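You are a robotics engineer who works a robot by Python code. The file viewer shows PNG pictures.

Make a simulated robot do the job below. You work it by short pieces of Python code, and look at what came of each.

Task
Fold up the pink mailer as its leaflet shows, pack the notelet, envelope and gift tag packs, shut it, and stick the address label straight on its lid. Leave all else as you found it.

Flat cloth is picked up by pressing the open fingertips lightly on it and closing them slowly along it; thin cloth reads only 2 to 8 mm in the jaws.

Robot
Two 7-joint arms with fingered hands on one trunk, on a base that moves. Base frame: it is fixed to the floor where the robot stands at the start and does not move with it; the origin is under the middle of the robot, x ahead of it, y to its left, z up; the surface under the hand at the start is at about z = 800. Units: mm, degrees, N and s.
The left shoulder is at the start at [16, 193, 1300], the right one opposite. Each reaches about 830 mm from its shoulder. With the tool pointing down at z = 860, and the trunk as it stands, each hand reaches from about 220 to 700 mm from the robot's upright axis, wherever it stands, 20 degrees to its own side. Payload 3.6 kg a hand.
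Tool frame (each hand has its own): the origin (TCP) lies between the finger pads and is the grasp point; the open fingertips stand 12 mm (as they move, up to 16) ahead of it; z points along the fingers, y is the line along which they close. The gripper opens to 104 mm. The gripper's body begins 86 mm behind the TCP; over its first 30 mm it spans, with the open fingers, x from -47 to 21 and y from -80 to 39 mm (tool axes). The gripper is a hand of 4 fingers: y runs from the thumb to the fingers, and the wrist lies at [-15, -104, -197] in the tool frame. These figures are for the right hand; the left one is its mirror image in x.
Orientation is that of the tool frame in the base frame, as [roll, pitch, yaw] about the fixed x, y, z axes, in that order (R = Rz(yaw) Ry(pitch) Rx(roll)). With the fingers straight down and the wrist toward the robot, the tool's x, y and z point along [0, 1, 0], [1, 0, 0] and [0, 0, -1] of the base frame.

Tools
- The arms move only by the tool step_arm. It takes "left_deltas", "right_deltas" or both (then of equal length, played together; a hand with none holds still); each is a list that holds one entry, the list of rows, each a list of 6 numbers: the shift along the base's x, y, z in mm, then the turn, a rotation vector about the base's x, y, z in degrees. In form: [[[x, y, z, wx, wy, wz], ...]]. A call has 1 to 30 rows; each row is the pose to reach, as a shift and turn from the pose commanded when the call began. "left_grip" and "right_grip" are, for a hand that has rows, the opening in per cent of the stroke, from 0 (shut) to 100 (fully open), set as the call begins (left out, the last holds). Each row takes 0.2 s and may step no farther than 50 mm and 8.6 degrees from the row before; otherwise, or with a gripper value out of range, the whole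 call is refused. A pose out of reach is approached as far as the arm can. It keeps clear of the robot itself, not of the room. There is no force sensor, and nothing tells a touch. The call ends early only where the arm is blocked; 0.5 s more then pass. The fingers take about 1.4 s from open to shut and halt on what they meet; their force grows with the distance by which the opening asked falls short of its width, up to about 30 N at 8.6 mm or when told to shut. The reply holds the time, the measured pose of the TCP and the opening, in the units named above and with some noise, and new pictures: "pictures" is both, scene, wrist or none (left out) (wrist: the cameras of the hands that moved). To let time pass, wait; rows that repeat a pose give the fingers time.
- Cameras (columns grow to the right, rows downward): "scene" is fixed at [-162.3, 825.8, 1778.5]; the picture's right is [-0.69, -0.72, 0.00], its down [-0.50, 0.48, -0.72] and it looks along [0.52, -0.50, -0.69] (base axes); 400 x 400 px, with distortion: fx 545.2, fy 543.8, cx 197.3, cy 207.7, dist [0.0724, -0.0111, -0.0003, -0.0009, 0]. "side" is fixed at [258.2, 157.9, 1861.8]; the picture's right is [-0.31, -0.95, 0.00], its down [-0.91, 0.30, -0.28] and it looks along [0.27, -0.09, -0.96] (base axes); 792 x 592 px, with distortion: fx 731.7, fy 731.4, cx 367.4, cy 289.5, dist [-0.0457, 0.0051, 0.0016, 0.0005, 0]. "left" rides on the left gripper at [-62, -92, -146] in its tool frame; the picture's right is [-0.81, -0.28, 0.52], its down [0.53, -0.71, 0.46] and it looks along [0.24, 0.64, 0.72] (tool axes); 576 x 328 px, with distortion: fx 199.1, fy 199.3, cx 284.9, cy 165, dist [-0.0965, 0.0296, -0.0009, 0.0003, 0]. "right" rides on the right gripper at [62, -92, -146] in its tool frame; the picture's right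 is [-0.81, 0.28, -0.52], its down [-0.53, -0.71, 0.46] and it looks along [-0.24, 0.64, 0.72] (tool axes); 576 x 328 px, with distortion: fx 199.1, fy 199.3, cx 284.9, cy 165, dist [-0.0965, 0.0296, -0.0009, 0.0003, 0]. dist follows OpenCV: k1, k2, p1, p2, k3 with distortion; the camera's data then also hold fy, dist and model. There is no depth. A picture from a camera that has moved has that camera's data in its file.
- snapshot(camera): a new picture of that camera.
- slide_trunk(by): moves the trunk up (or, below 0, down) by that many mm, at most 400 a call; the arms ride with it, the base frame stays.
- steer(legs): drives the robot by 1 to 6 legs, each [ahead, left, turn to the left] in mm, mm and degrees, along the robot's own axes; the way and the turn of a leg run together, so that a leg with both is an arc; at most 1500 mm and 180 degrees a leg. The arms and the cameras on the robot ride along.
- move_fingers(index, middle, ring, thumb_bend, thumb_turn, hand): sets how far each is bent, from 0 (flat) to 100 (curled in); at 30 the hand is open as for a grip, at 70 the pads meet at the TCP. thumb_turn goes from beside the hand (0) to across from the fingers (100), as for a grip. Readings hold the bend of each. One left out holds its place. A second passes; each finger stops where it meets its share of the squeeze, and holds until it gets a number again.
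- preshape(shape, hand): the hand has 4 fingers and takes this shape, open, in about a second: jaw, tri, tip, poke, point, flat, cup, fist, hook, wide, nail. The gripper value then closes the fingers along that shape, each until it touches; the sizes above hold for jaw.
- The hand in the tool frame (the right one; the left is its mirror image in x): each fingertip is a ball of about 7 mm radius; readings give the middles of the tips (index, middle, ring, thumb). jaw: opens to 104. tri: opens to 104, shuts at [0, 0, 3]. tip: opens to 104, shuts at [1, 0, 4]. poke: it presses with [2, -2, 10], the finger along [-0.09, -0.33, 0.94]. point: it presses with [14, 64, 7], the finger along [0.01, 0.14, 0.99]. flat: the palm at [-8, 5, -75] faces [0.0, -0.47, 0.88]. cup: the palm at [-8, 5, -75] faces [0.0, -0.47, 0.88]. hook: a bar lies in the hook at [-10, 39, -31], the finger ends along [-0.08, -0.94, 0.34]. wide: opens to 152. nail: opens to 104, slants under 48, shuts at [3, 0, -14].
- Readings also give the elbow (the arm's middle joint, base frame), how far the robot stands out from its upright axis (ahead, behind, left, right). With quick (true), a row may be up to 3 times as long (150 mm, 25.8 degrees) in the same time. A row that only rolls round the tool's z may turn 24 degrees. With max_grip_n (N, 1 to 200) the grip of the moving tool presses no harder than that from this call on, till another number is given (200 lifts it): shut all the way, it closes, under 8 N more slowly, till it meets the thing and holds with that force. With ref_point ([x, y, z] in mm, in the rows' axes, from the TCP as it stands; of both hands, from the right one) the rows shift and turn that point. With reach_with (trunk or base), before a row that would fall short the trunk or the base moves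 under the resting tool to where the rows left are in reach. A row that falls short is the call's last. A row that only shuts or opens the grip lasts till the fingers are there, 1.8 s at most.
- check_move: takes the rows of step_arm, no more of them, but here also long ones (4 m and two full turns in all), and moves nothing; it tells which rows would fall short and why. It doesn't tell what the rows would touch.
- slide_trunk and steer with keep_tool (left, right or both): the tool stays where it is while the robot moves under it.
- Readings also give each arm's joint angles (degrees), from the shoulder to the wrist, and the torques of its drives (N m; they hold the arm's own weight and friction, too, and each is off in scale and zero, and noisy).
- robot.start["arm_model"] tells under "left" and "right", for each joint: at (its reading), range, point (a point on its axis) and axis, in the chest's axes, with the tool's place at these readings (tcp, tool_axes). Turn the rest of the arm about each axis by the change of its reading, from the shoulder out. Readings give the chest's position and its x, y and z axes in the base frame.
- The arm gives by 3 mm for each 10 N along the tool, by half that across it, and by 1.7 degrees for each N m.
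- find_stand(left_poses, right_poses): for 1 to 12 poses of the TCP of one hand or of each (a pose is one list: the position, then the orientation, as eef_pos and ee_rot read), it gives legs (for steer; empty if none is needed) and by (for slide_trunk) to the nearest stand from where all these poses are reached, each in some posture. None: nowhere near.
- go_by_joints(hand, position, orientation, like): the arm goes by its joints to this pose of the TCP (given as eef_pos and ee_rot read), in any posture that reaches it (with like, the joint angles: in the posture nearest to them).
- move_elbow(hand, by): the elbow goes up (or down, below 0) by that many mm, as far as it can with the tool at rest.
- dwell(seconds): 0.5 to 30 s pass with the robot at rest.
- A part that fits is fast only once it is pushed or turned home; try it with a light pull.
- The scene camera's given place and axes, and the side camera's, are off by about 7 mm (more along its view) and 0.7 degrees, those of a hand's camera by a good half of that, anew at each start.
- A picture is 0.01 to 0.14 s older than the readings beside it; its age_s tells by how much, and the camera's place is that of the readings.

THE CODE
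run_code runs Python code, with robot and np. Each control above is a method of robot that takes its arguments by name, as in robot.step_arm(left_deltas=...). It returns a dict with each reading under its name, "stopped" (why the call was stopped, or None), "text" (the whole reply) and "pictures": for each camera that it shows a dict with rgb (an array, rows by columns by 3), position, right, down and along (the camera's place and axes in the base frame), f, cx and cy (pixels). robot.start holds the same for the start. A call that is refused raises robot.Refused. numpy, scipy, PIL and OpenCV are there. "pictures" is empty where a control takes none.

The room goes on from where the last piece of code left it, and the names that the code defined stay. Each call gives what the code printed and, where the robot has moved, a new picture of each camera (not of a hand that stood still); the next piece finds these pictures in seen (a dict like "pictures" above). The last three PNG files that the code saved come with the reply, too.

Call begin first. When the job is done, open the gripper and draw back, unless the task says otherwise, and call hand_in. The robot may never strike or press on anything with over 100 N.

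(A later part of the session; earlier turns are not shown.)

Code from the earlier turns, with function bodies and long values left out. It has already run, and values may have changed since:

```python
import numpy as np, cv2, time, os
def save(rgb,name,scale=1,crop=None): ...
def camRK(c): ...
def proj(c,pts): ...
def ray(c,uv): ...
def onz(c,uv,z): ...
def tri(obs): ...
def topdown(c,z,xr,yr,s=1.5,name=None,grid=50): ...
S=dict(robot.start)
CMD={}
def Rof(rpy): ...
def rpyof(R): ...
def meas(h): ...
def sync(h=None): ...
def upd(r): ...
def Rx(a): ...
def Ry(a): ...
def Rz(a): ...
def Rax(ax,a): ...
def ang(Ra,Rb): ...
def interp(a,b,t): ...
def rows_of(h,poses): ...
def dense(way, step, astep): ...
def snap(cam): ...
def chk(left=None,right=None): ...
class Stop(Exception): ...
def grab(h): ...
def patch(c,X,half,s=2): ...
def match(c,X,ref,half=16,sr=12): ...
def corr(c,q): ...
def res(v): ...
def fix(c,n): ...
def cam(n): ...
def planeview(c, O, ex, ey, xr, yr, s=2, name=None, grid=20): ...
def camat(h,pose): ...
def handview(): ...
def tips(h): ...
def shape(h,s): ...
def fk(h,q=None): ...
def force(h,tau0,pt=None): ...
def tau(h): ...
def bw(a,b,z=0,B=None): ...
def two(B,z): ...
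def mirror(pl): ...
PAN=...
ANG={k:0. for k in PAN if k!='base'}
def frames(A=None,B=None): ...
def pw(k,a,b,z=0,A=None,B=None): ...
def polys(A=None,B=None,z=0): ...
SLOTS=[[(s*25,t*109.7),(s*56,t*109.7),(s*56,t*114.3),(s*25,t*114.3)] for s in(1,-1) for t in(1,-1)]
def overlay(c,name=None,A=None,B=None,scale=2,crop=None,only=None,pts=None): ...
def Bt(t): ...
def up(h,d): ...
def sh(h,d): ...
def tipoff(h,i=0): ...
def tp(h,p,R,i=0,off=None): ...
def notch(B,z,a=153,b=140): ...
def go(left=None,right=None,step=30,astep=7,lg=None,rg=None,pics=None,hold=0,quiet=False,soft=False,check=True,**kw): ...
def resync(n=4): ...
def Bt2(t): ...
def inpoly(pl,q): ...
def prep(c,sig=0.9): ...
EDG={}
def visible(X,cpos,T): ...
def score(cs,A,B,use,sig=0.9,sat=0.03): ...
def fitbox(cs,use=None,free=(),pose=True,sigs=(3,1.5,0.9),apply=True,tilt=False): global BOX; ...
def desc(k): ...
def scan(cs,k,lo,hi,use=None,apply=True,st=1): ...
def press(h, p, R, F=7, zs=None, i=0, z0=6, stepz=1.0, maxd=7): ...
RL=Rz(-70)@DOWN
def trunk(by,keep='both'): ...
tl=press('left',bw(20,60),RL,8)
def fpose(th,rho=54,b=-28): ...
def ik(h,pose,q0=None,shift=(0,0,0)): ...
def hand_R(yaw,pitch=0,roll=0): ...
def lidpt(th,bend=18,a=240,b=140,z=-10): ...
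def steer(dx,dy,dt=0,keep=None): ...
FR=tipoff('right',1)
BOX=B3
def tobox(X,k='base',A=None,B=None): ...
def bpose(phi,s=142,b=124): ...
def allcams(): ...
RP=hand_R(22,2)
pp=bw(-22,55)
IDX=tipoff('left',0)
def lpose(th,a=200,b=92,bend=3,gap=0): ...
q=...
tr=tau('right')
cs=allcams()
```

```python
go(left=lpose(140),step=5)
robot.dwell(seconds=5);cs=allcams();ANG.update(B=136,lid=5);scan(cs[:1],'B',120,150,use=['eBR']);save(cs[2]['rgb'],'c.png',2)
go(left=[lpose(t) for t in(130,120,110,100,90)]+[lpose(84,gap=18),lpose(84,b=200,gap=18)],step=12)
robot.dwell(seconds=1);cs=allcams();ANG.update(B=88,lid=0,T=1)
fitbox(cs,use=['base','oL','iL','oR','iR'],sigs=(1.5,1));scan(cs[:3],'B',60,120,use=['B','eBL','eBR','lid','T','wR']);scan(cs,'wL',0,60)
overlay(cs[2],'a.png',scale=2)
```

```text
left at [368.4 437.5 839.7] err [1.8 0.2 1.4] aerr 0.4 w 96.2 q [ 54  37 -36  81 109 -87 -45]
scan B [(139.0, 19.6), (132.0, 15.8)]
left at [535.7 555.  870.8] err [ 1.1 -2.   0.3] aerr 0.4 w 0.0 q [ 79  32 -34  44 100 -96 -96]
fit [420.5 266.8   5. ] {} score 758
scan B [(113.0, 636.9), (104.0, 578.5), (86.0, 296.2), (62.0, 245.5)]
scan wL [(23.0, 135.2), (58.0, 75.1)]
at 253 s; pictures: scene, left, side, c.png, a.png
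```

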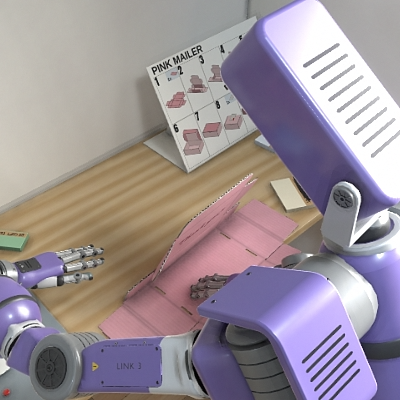

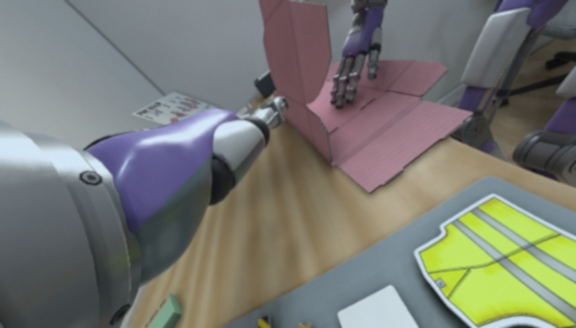

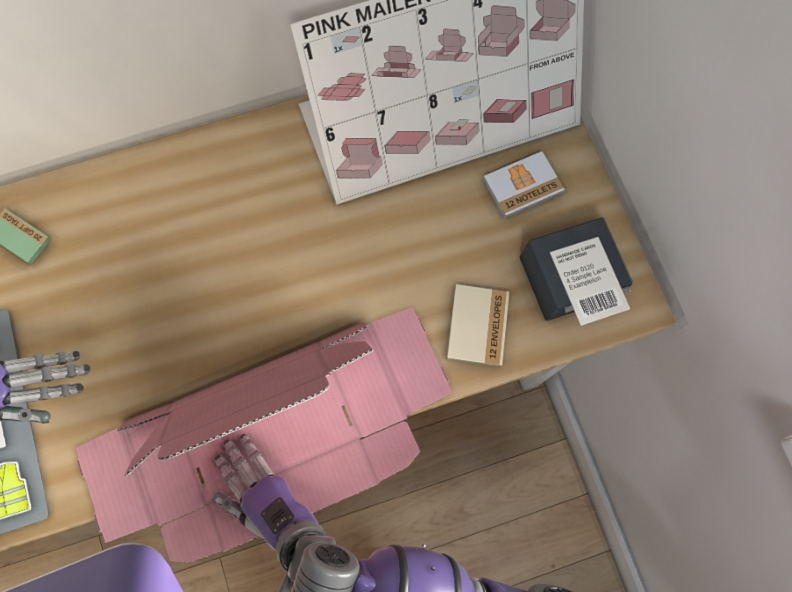

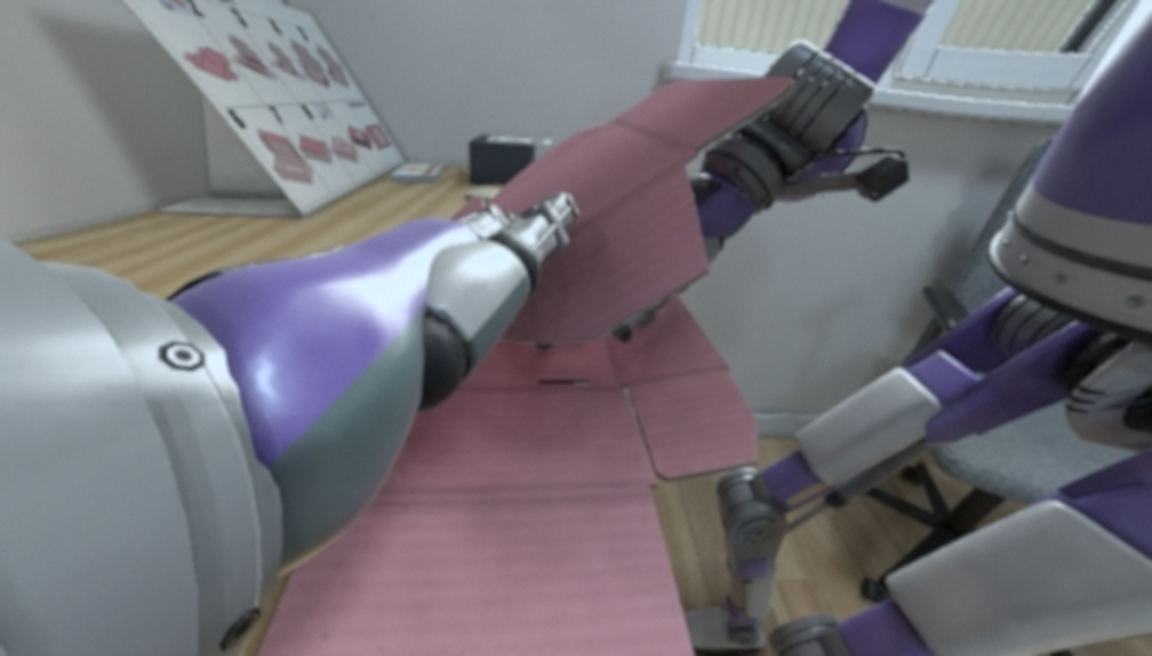

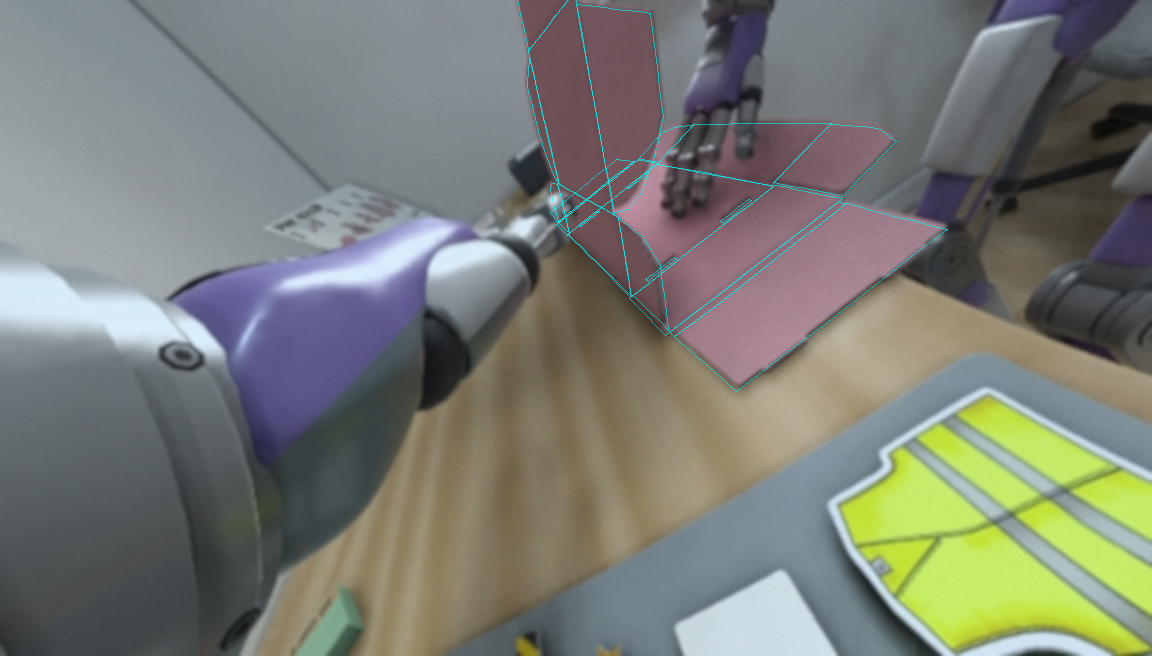

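```python
RNG=tipoff('left',2)
def rpose(th,zl=9,a=228,b=140,yr=-72):
    return tp('left',pw('lid',a,b,zl,{'B':th,'lid':0}),hand_R(BOX[2]+yr,18),off=RNG)
go(left=[rpose(100,b=215,yr=-85),rpose(113,45,b=205),rpose(113,40)],step=20)
def look(rng=(50,130)):
    global cs
    cs=allcams();scan(cs[:3],'B',*rng,use=['B','eBL','eBR','lid','T','wR']);scan(cs[:3],'wL',-50,50)
go(left=[rpose(t) for t in(113,100,90,80,72)],step=8);look()
overlay(cs[2],'a.png',scale=2)
go(left=[rpose(t) for t in(80,90,100,105)]+[rpose(108,35)],step=10);look()
overlay(cs[2],'b.png',scale=2)
```

```text
left at [323.7 467.4 877.3] err [-0.7 -0.8  1. ] aerr 0.3 w 0.0 q [ 16  65 -16 131  86 -40 -39]
left at [459.6 478.6 900.7] err [ 1.5 -1.2  0.4] aerr 0.4 w 0.0 q [ 48  50 -25 106  91 -59 -45]
scan B [(69.0, 662.8), (121.0, 331.3), (102.0, 306.7), (117.0, 301.9)]
scan wL [(19.0, 49.6), (44.0, 16.8), (-20.0, 10.1), (-32.0, 9.6)]
left at [341.2 468.6 886.2] err [ 1.  -1.   0.3] aerr 0.4 w 0.0 q [ 21  64 -16 130  87 -43 -39]
scan B [(86.0, 597.2), (102.0, 388.9), (115.0, 359.4), (128.0, 276.5)]
scan wL [(19.0, 80.0), (50.0, 44.3), (-13.0, 33.3), (1.0, 32.4)]
at 265 s; pictures: scene, right, left, side, a.png, b.png
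```

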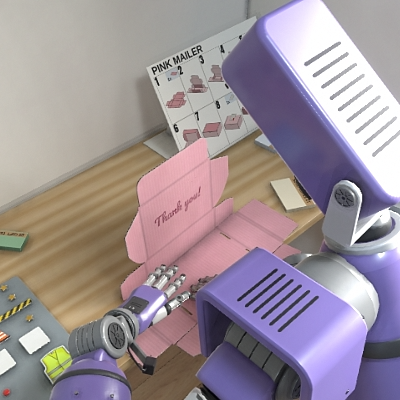

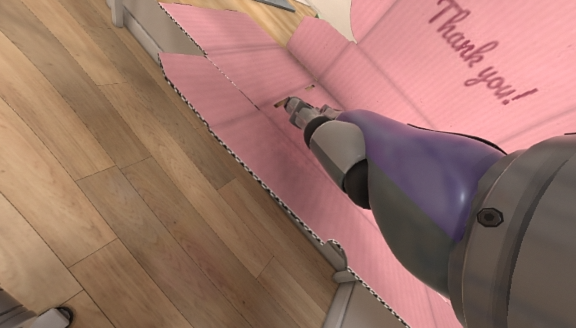

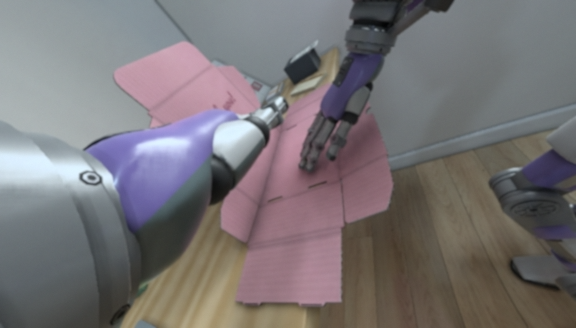

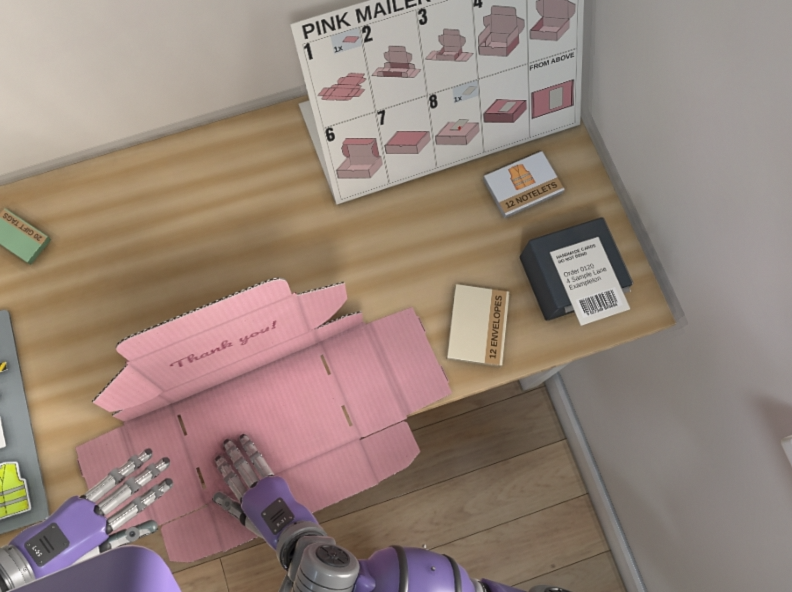

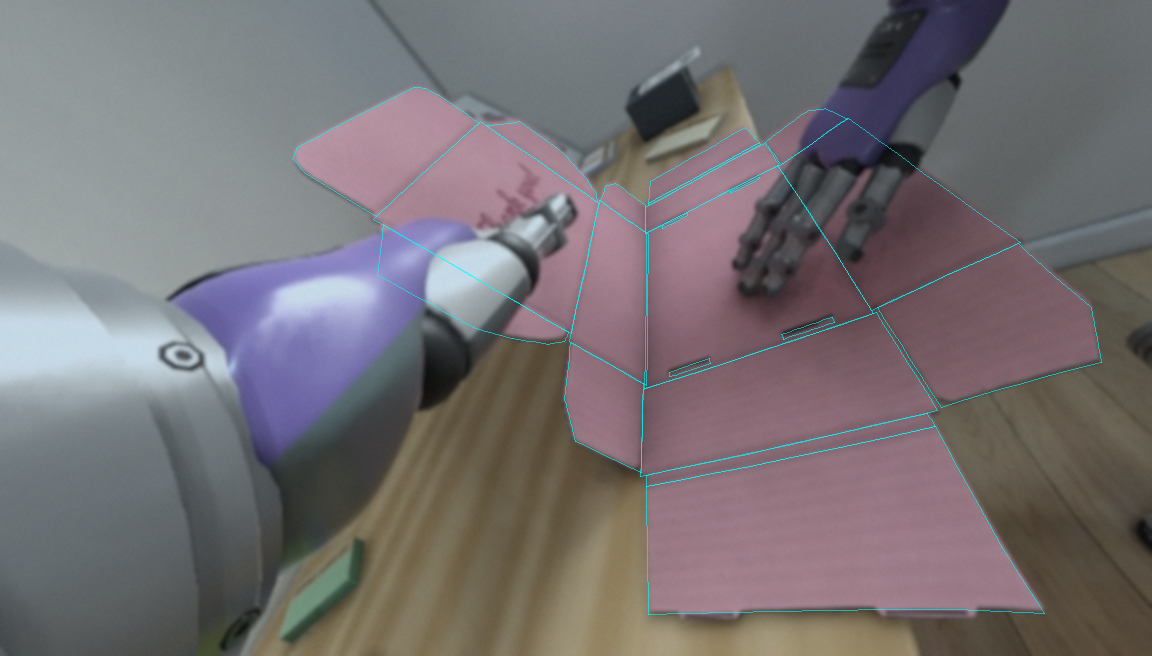

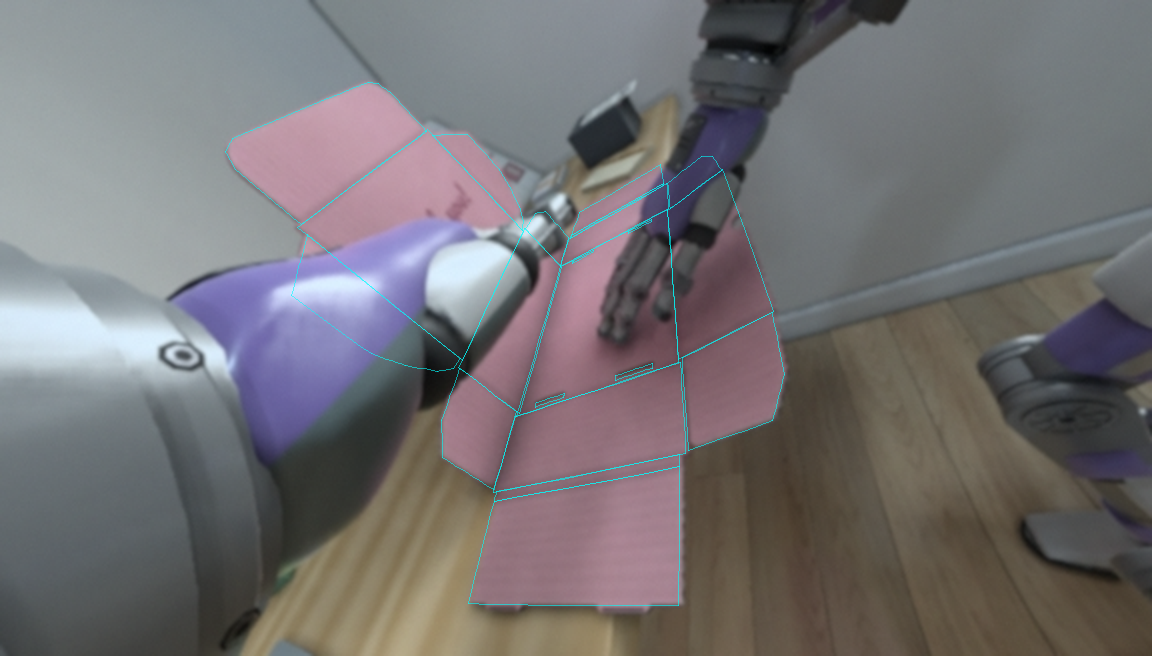

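```python
go(right=up('right',35),step=10)
go(right=tp('right',[330,150,875],hand_R(55),off=FR))
steer(-130,-30)
shape('left','jaw');go(left=CMD['left'],lg=65,hold=4)
cs=allcams();fitbox(cs,use=['base','oL','iL','oR','iR','F','eFL','eFR'],free=['F'],sigs=(2,1));scan(cs[:2],'B',70,110,use=['B','eBL','eBR','lid','T','wR'])
RL=hand_R(BOX[2]-80)
go(left=[(bw(-30,150,110),hand_R(-70)),(bw(0,25,60),RL),(bw(0,25,22),RL)],hold=1);tl=tau('left');print(S['left_fingertips'])
for z in(12,9,6,4):
    go(left=(bw(0,25,z),RL),hold=1,quiet=True,step=4);print(z,force('left',tl).round(1),tips('left')[:,2].round(1))
```

```text
right at [298.  292.7 807.5] err [ 1.3 -0.  -1. ] aerr 0.1 w 96.1 q [ 24  29 -49 138  -5 -82  36]
Traceback (most recent call last):
  File "code47", line 3, in <module>
    go(right=tp('right',[330,150,875],hand_R(55),off=FR))
    ~~^^^^^^^^^^^^^^^^^^^^^^^^^^^^^^^^^^^^^^^^^^^^^^^^^^^
  File "code18", line 18, in go
    if 'every row is in reach' not in t: raise Stop(t.split('fingertips at')[0])
                                         ^^^^^^^^^^^^^^^^^^^^^^^^^^^^^^^^^^^^^^^
Stop: right hand would fall short: row 3, 4, 5, 6, 7, 8 (row 3: joint 4 at its end (1 is at the shoulder); short by 29.0 mm and 4.0 degrees; another posture of the arm reaches the last pose; with reach_with the robot looks for a place from which the rows are in reach)
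right
at 266 s; pictures: scene, right, side
```

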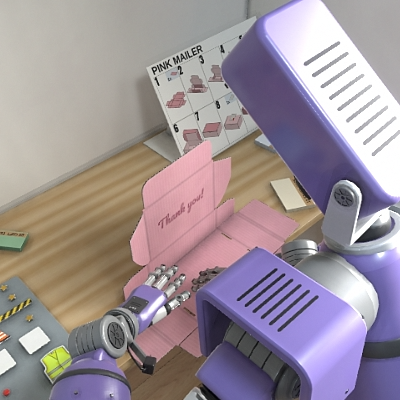

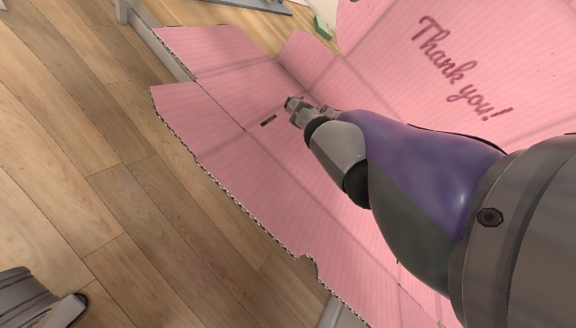

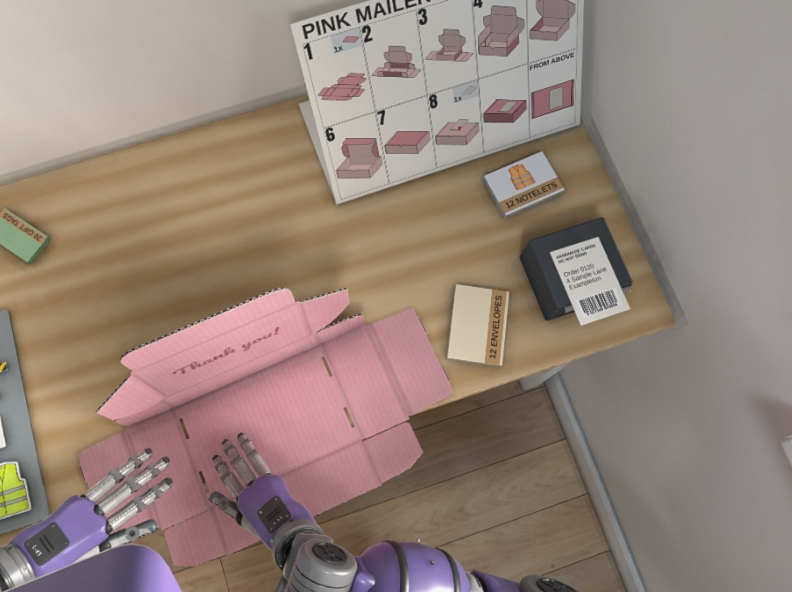

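```python
steer(-130,-30,keep='both')
go(right=tp('right',[330,150,875],hand_R(50),off=FR))
go(left=sh('left',[-20,30,30]))
shape('left','jaw');go(left=CMD['left'],lg=65,hold=4)
cs=allcams();fitbox(cs,use=['base','oL','iL','oR','iR','F','eFL','eFR'],free=['F'],sigs=(2,1));scan(cs[:2],'B',70,110,use=['B','eBL','eBR','lid','T','wR'])
RL=hand_R(BOX[2]-80)
go(left=[(bw(-30,150,110),hand_R(-70)),(bw(0,25,60),RL),(bw(0,25,22),RL)],hold=1);tl=tau('left');print(S['left_fingertips'])
for z in(12,9,6,4):
    go(left=(bw(0,25,z),RL),hold=1,quiet=True,step=4);print(z,force('left',tl).round(1),tips('left')[:,2].round(1))
```

```text
base [-142.5, 292.2, 0.5] None
right at [253.4  77.7 855.6] err [0.5 1.2 0.7] aerr 0.3 w 96.1 q [ 31  67 -23 124  69 -53 -12]
left at [320.2 499.3 916. ] err [-1.9 -1.2  1. ] aerr 0.0 w 0.0 q [ 44  56 -19 105  99 -62 -51]
left at [319.8 499.9 915.4] err [-2.3 -0.6  0.4] aerr 0.0 w 68.0 q [ 44  56 -19 105  99 -62 -51]
fit [417.2 267.3   5.9] {'F': 8.5} score 1168
scan B [(88.0, 425.1), (103.0, 378.5), (109.0, 283.5), (82.0, 217.9)]
left at [412.9 294.1 826.8] err [-1.7  1.9  1.5] aerr 0.2 w 68.0 q [ 74  16 -49  72  67 -68 -40]
[[-5.7, 39.7, 3.8], [10.9, 41.2, 4.5], [26.9, 40.5, 0.1], [0.1, -42.4, 2.8]]
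12 [ 0.3 -0.7 -0.8] [813.1 812.4 816.8 814.1]
9 [0.5 0.3 2. ] [810.8 810.1 814.5 811.8]
6 [-0.7 -0.4  6.9] [810.1 809.7 813.9 810. ]
4 [-0.6 -0.8 10.5] [810.1 809.7 813.9 809.8]
at 282 s; pictures: scene, right, left, side
```

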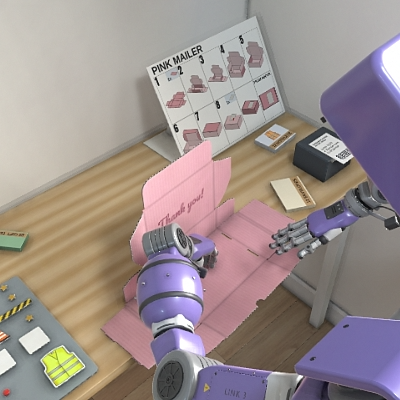

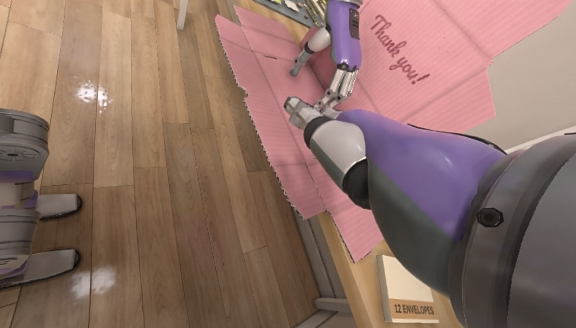

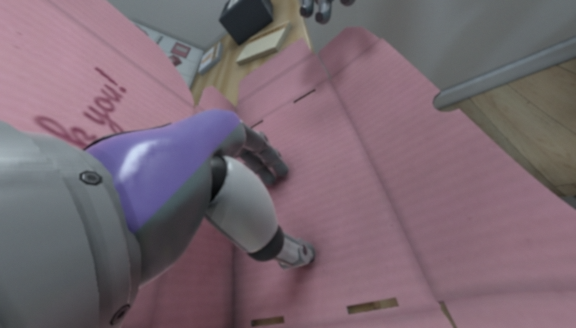

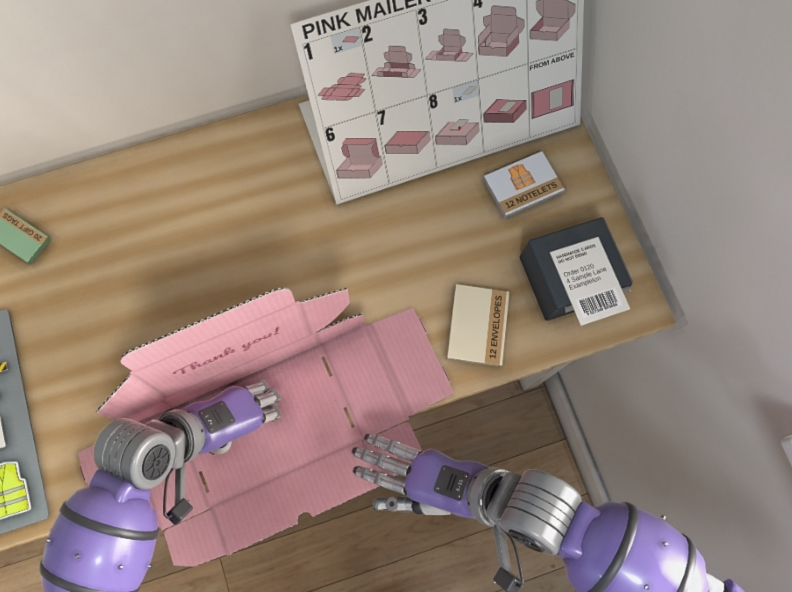

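```python
go(left=(bw(0,25,2.5),RL),quiet=True,step=4)
FR=tipoff('right',1);RF=hand_R(BOX[2]+32,6)
def fpose(th,rho=52,b=38): return tp('right',pw('F',-76.5-rho,b,-10,{'F':th}),RF,off=FR)
go(right=[tp('right',bw(-170,-120,35),hand_R(55,5),off=FR),tp('right',bw(-172,-90,-25),hand_R(50,6),off=FR),tp('right',bw(-160,20,-28),RF,off=FR),fpose(-15)],step=20,hold=1)
tr=tau('right')
for th in (15,45,75,100,115,127):
    go(right=[fpose(t) for t in np.linspace(th-12,th,2)],step=6,quiet=True,hold=1);print(th,force('right',tr).round(1),force('left',tl).round(1),tobox(tips('right')[1]).round())
cs=allcams();fitbox(cs,use=['base','oL','iL','oR','iR','B'],sigs=(2,1));scan(cs,'F',90,150)
overlay(cs[2],'a.png',scale=2);overlay(cs[0],'b.png',scale=3,crop=(50,260,470,572))
```

```text
right at [200.3 237.5 753.5] err [-0.4  0.5  2.7] aerr 0.3 w 96.1 q [ 13  27 -29 126  15 -57   1]
15 [-1.1  0.5 -3.1] [ 0.2 -0.7 11.2] [-129.   38.    4.]
45 [-4.3 -0.8 -4.6] [ 0.4 -0.7 12.1] [-120.   40.   27.]
75 [-5.9 -0.4 -0.6] [ 2.2 -0.6 10.7] [-100.   40.   47.]
100 [-5.1  1.1 -0.7] [ 2.3 -0.8 10.6] [-76.  41.  53.]
115 [-5.8  0.3  0.8] [ 2.5 -1.2 10.3] [-63.  41.  52.]
127 [-4.7  0.7 -0.5] [ 2.5 -0.7 10.8] [-53.  41.  48.]
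fit [416.9 262.9   5.7] {} score 600
scan F [(123.0, 300.9), (90.0, 225.3)]
at 296 s; pictures: scene, right, left, side, a.png, b.png
```

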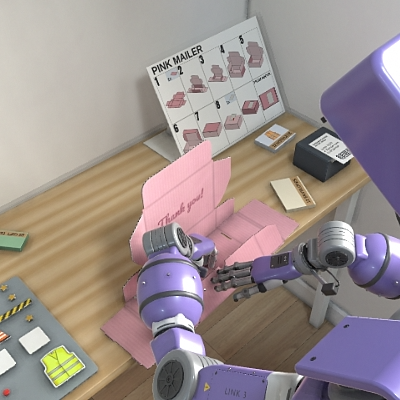

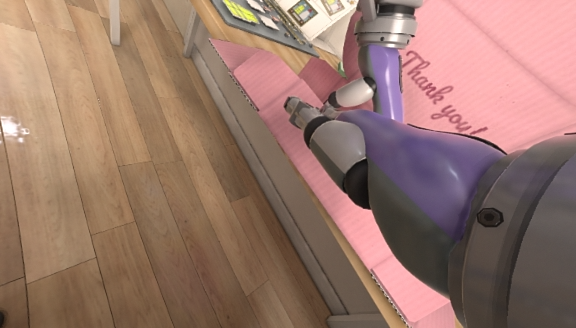

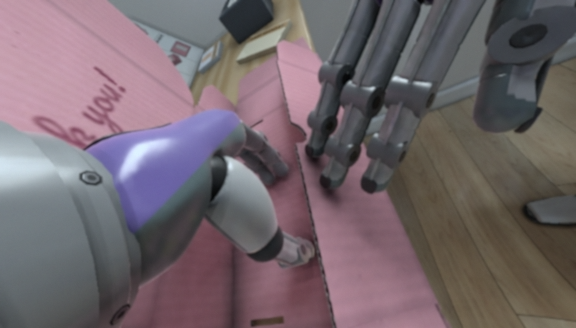

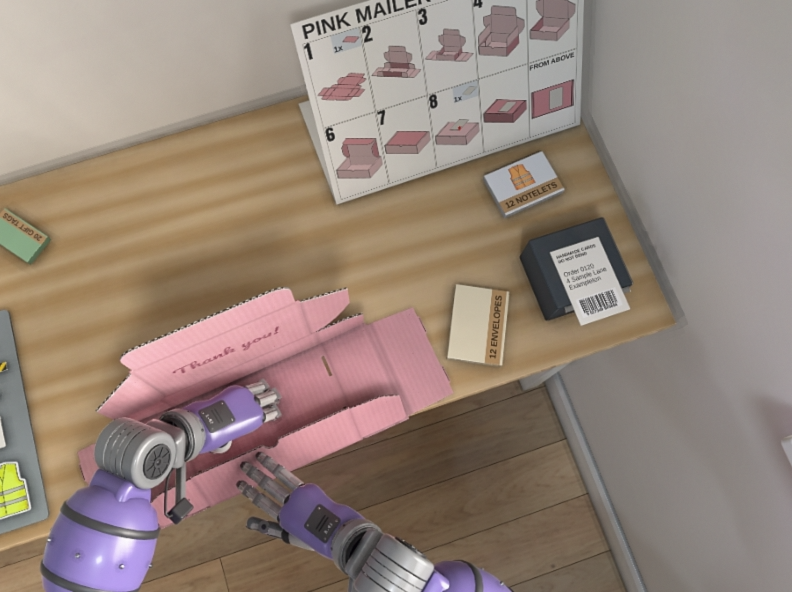

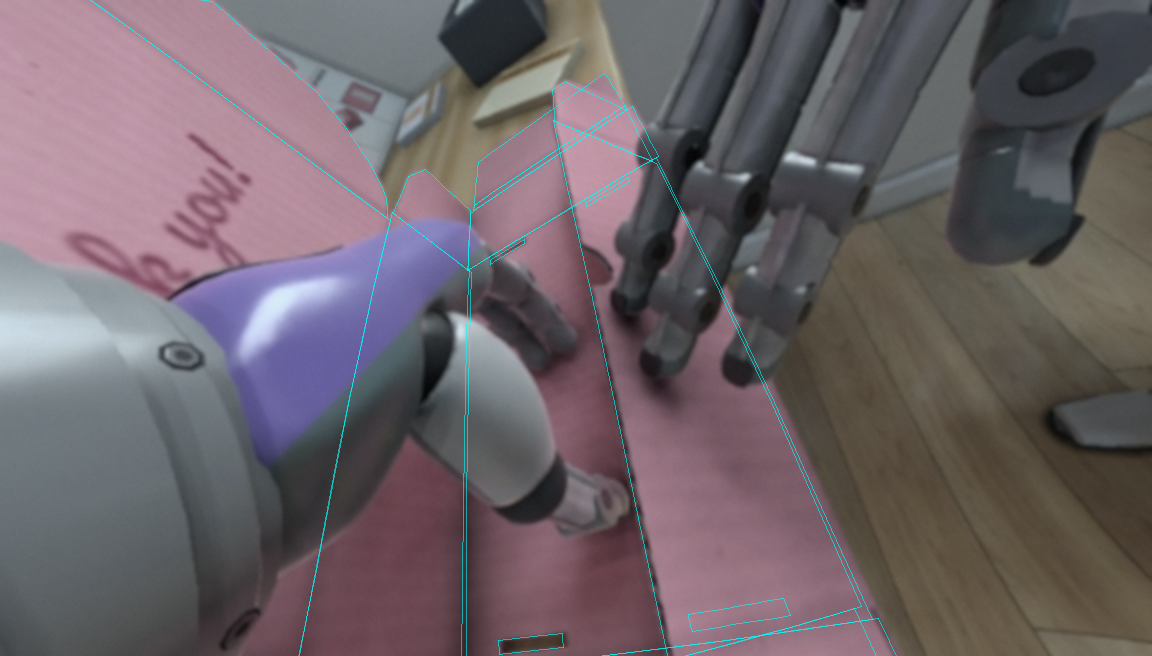

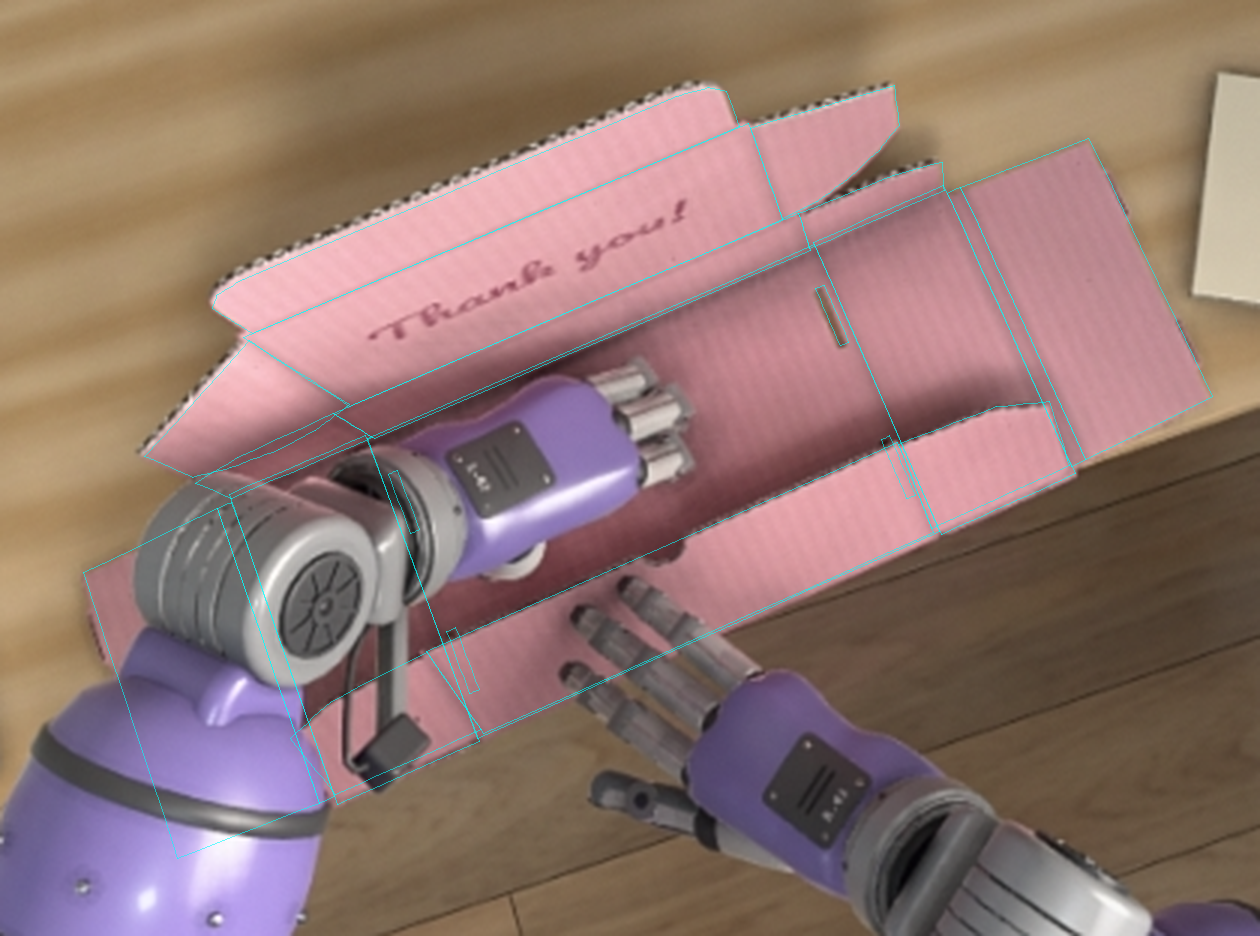

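```python
robot.dwell(seconds=1)
go(right=[fpose(t) for t in (115,100,85,70,60)],step=8)
robot.dwell(seconds=1)
cs=allcams();ANG['F']=85;scan(cs,'F',60,125)
fitbox(cs,use=['base','oL','iL','oR','iR','B','F','eFL','eFR','eBR','lid','T','wR'],free=['F','B'],sigs=(2,1))
overlay(cs[2],'a.png',scale=2);overlay(cs[3],'b.png',scale=2)
```

```text
right at [215.5 235.  814. ] err [0.6 0.7 0.7] aerr 0.3 w 96.1 q [ 19  27 -27 134  19 -70   4]
scan F [(86.0, 431.9), (67.0, 290.5), (99.0, 204.8), (125.0, 153.2)]
fit [416.1 262.4   5.6] {'F': 88.1, 'B': 87.5} score 1532
at 301 s; pictures: scene, right, side, a.png, b.png
```

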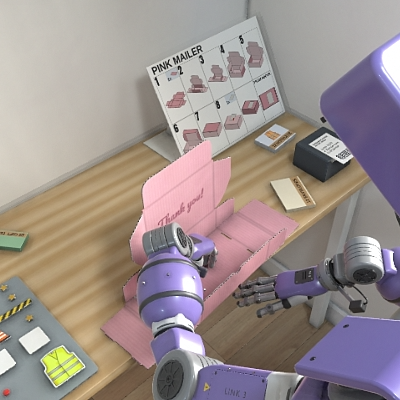

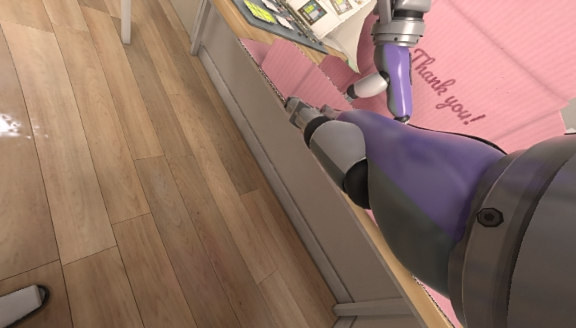

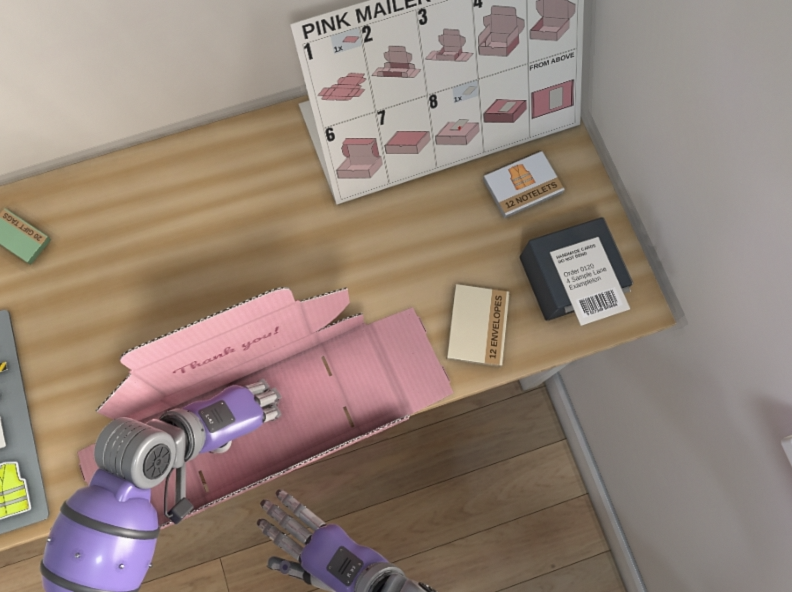

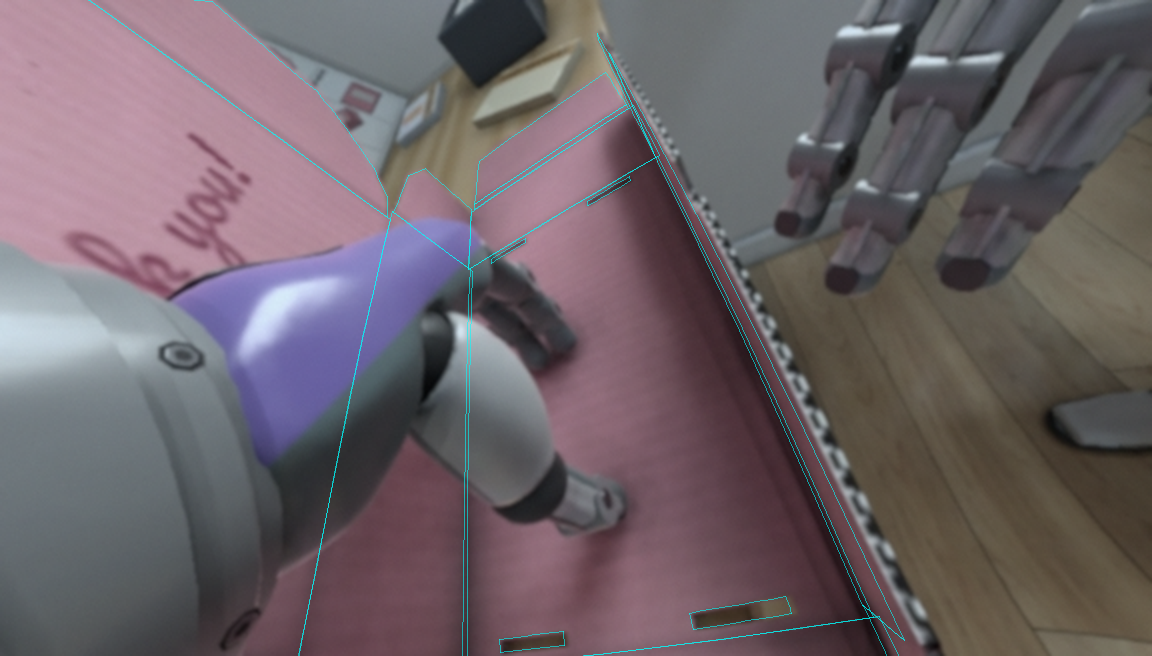

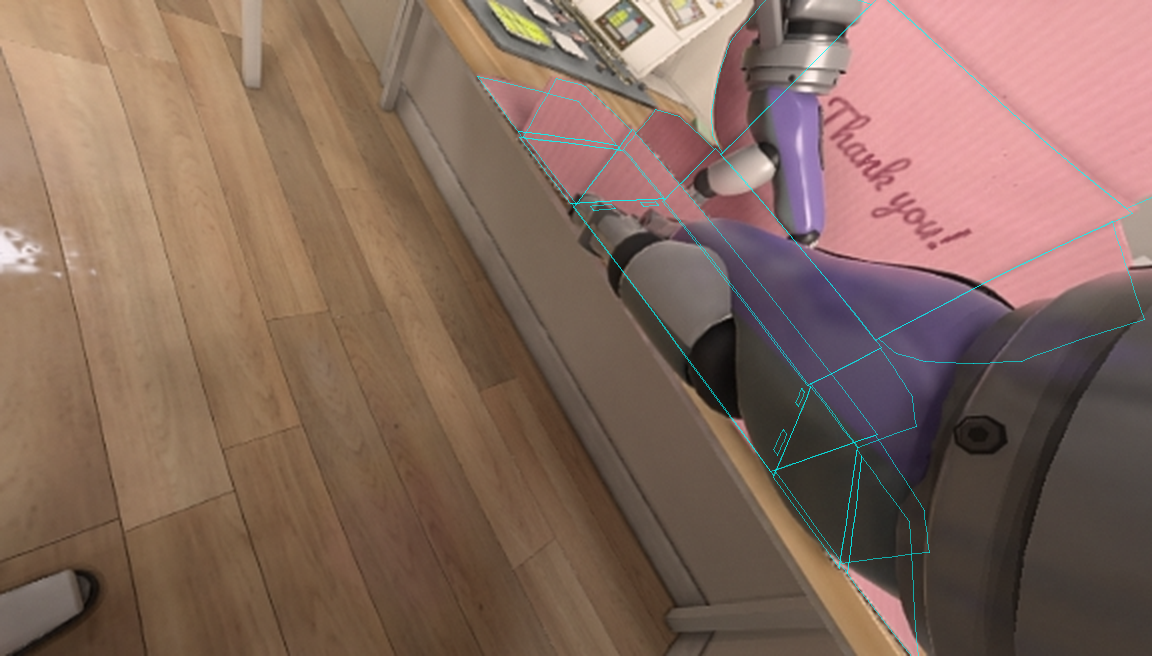

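```python
for sd,sg in(('L',1),('R',-1)):
    f=(lambda pl:pl) if sg>0 else mirror
    PAN['o'+sd]=('base',(0,118*sg),(sg,0,0),f([(-78,118),(78,118),(78,189.5),(-78,189.5)]))
    PAN['r'+sd]=('o'+sd,(0,189.5*sg),(sg,0,0),f([(-74,189.5),(74,189.5),(74,195.5),(-74,195.5)]))
    PAN['i'+sd]=('r'+sd,(0,195.5*sg),(sg,0,0),f([(-74,195.5),(74,195.5),(71,265),(54,265),(52,268),(28,268),(26,265),(-26,265),(-28,268),(-52,268),(-54,265),(-71,265)]))
def mkedg():
  for k,(par,hp,ax,pl) in PAN.items():
    pts=[];tg=[]
    for poly,st in [(pl,5)]+([(s,3) for s in SLOTS] if k=='base' else []):
      for i in range(len(poly)):
        a,b=np.array(poly[i],float),np.array(poly[(i+1)%len(poly)],float);L=np.linalg.norm(b-a);n=max(1,int(L/st))
        for j in range(n): pts.append([*(a+(b-a)*(j+.5)/n),-1.3]);tg.append([*((b-a)/L),0])
    EDG[k]=(np.array(pts),np.array(tg))
mkedg()
go(right=[fpose(t) for t in (80,95,110,120,126,131)],step=8)
robot.dwell(seconds=1);cs=allcams();scan(cs,'F',100,150)
go(right=[fpose(t) for t in (115,100,85,70)],step=8)
robot.dwell(seconds=1)
cs=allcams();ANG['F']=89
fitbox(cs,use=['base','oL','iL','oR','iR','B','F','eFL','eFR','eBR','lid','T','wR'],free=['F','B'],sigs=(2,1))
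overlay(cs[2],'a.png',scale=2);overlay(cs[0],'b.png',scale=3,crop=(50,260,470,572))
```

```text
right at [274.6 241.7 817.7] err [-0.3  1.7  0.1] aerr 0.4 w 96.1 q [ 30  24 -27 124  24 -71   1]
scan F [(127.0, 311.9), (100.0, 171.9)]
right at [222.2 236.8 820. ] err [0.5 2.  1.5] aerr 0.2 w 96.1 q [ 21  27 -27 134  20 -71   4]
fit [415.4 262.8   5.8] {'F': 91.0, 'B': 87.4} score 1498
at 308 s; pictures: scene, right, side, a.png, b.png
```

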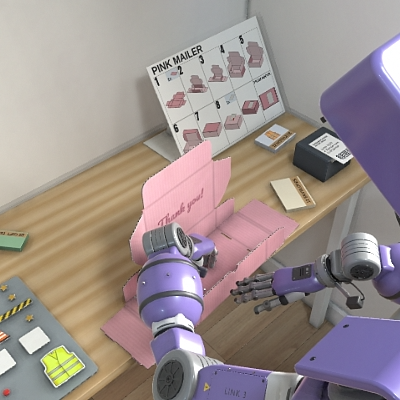

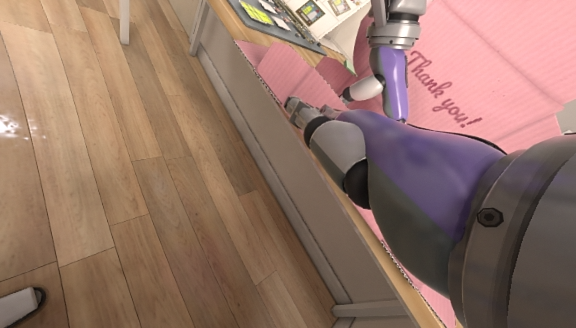

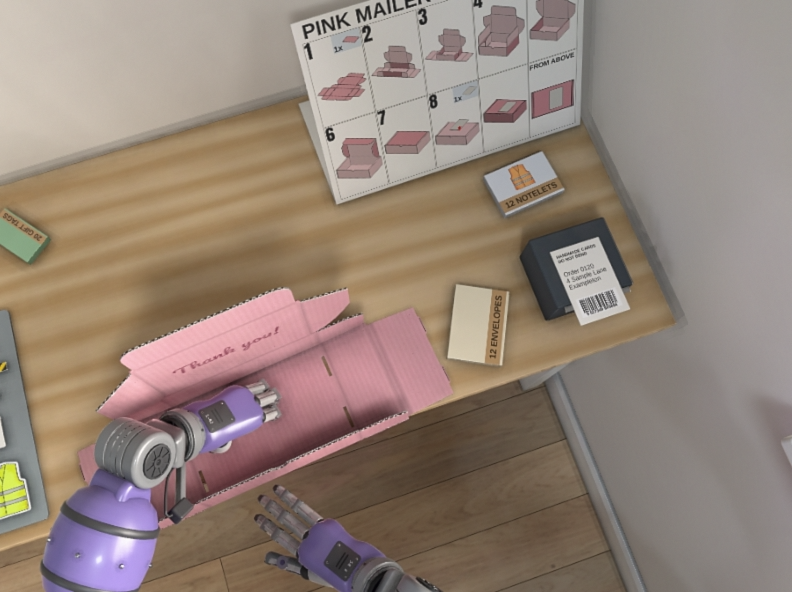

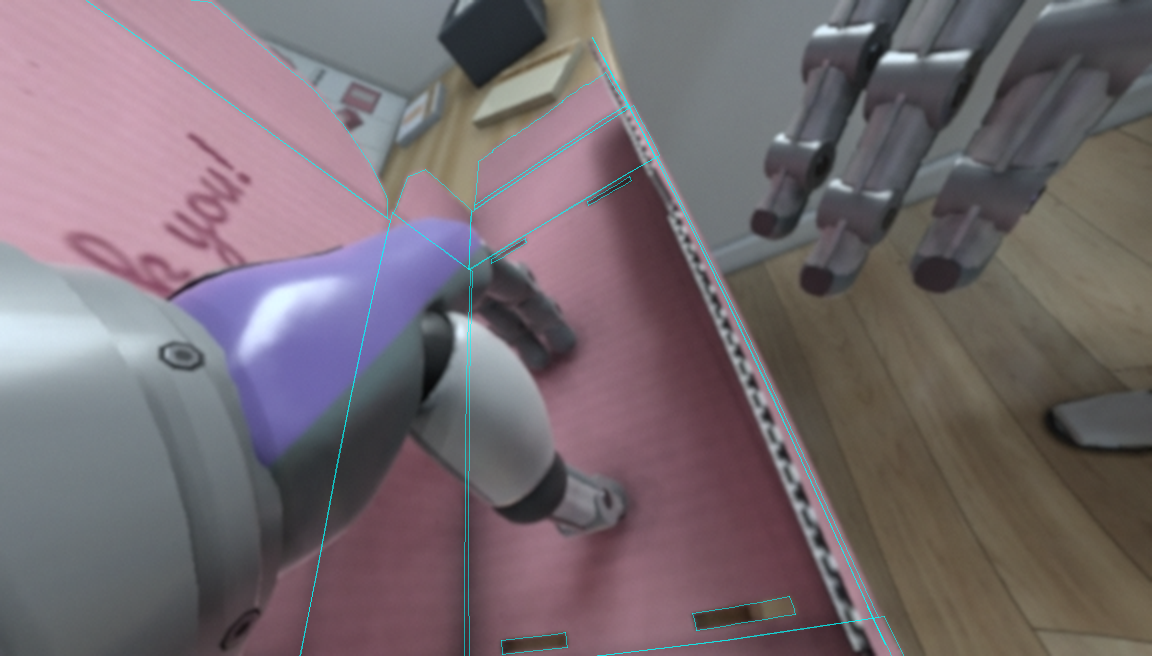

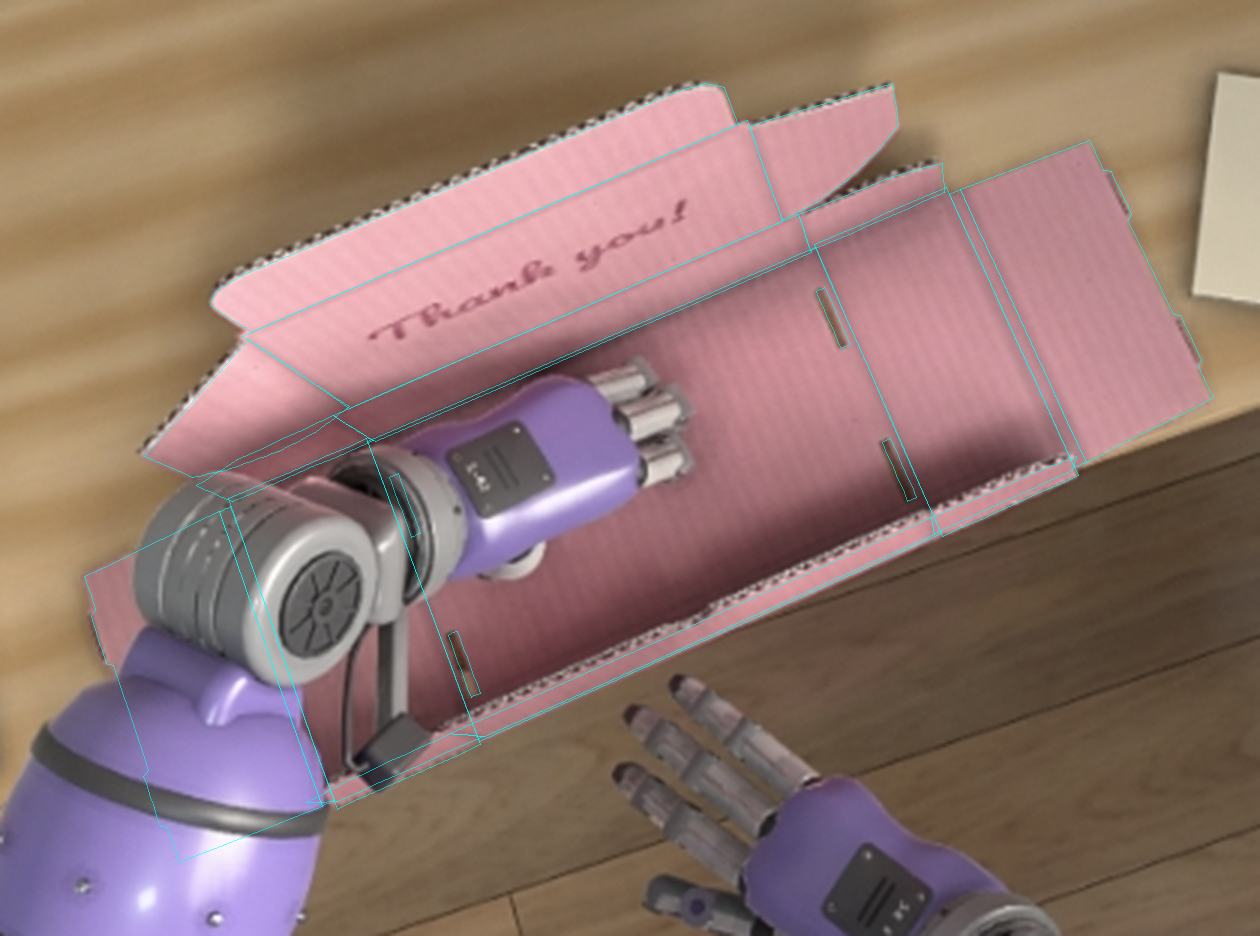

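```python
ANG['F']=93
def facepose(h,k,a,b,R,A=None,gap=0,side=-1,ref=1,lead=(0,1,2),tipsT=None):
    # tip 'ref' stands over panel point (a,b); the leading tip just touches the outer (side=-1) or inner (+1) face
    Tt=np.array(S[h+'_fingertips'] if tipsT is None else tipsT,float)@R.T
    Rk,t=frames(A)[k];n=Rk[:,2]*side
    ex=min((Tt[i]-Tt[ref])@n for i in lead)
    c=t+Rk@np.array([a,b,-1.4])+n*(1.5+7+gap-ex)
    return (c-Tt[ref],R)
go(right=tp('right',bw(-125,-150,40),hand_R(BOX[2]+52,0),off=FR))
go(left=up('left',15),step=5)
steer(115,-15,keep='both')
cs=allcams();fitbox(cs,use=['base','oL','iL','oR','iR','B','eBR','lid','T','wR'],free=['B'],sigs=(2,1))
go(left=(bw(0,25,20),RL),hold=1);tl=tau('left');go(left=(bw(0,25,4.5),RL),step=4,hold=1);print(force('left',tl).round(1))
TR=np.array(S['right_fingertips']);print(TR)
def earF(h,th,gap=0,u=44,z=26,TT=None):
    sg=1 if h=='left' else -1;k='eF'+('L' if sg>0 else 'R')
    yaw=np.interp(th,[0,60,130],[52,72,100])
    return facepose(h,k,-76.5-z,sg*(115+u),hand_R(BOX[2]-sg*yaw,0),{k:th},gap,tipsT=TT)
go(right=earF('right',0,12,TT=TR),hold=1);tr=tau('right')
for t0_,t1_ in((0,45),(45,90),(90,126)):
    go(right=[earF('right',t,TT=TR) for t in np.linspace(t0_,t1_,5)],step=6,quiet=True);print(t1_,force('right',tr).round(1))
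cs=allcams();scan(cs,'eFR',60,150);scan(cs,'F',80,110,use=['F','eFL'])
overlay(cs[2],'a.png',scale=2);overlay(cs[0],'b.png',scale=3,crop=(50,260,470,572))
```

```text
right at [239.1  17.6 826.6] err [-1.2  1.2  1.6] aerr 0.2 w 96.1 q [ 15  62  -3 115  82 -59 -41]
left at [413.7 293.1 824.1] err [-0.9  0.9  3.3] aerr 0.1 w 66.5 q [ 74  16 -49  71  67 -68 -41]
base [-33.4, 281.1, 0.6] None
fit [416.3 262.8   5.5] {'B': 87.5} score 1003
left at [414.3 288.1 825. ] err [0.5 0.4 1.7] aerr 0.2 w 66.5 q [ 62  29 -51 103  60 -69 -23]
left at [413.8 285.8 814.1] err [-0.  -1.9  6.3] aerr 0.4 w 66.3 q [ 61  28 -52 102  60 -67 -24]
[ 0.4 -1.1  8.9]
[[ 11.9  96.3 -23.9]
 [-10.8 106.6 -18.3]
 [-32.2  98.3 -23.3]
 [ 40.1  57.1 -47.5]]
right at [258.4  11.4 813. ] err [-0.3  1.4  1.7] aerr 0.2 w 96.1 q [-17  59  17 128  78 -53 -42]
45 [ 0.3  3.1 -7.3]
90 [-0.1  2.1 -9.1]
126 [ -0.1   1.1 -10.1]
scan eFR [(128.0, 69.9), (114.0, 24.7), (107.0, 23.3), (96.0, 17.4)]
scan F [(91.0, 450.5), (101.0, 207.6)]
at 326 s; pictures: scene, right, left, side, a.png, b.png
```

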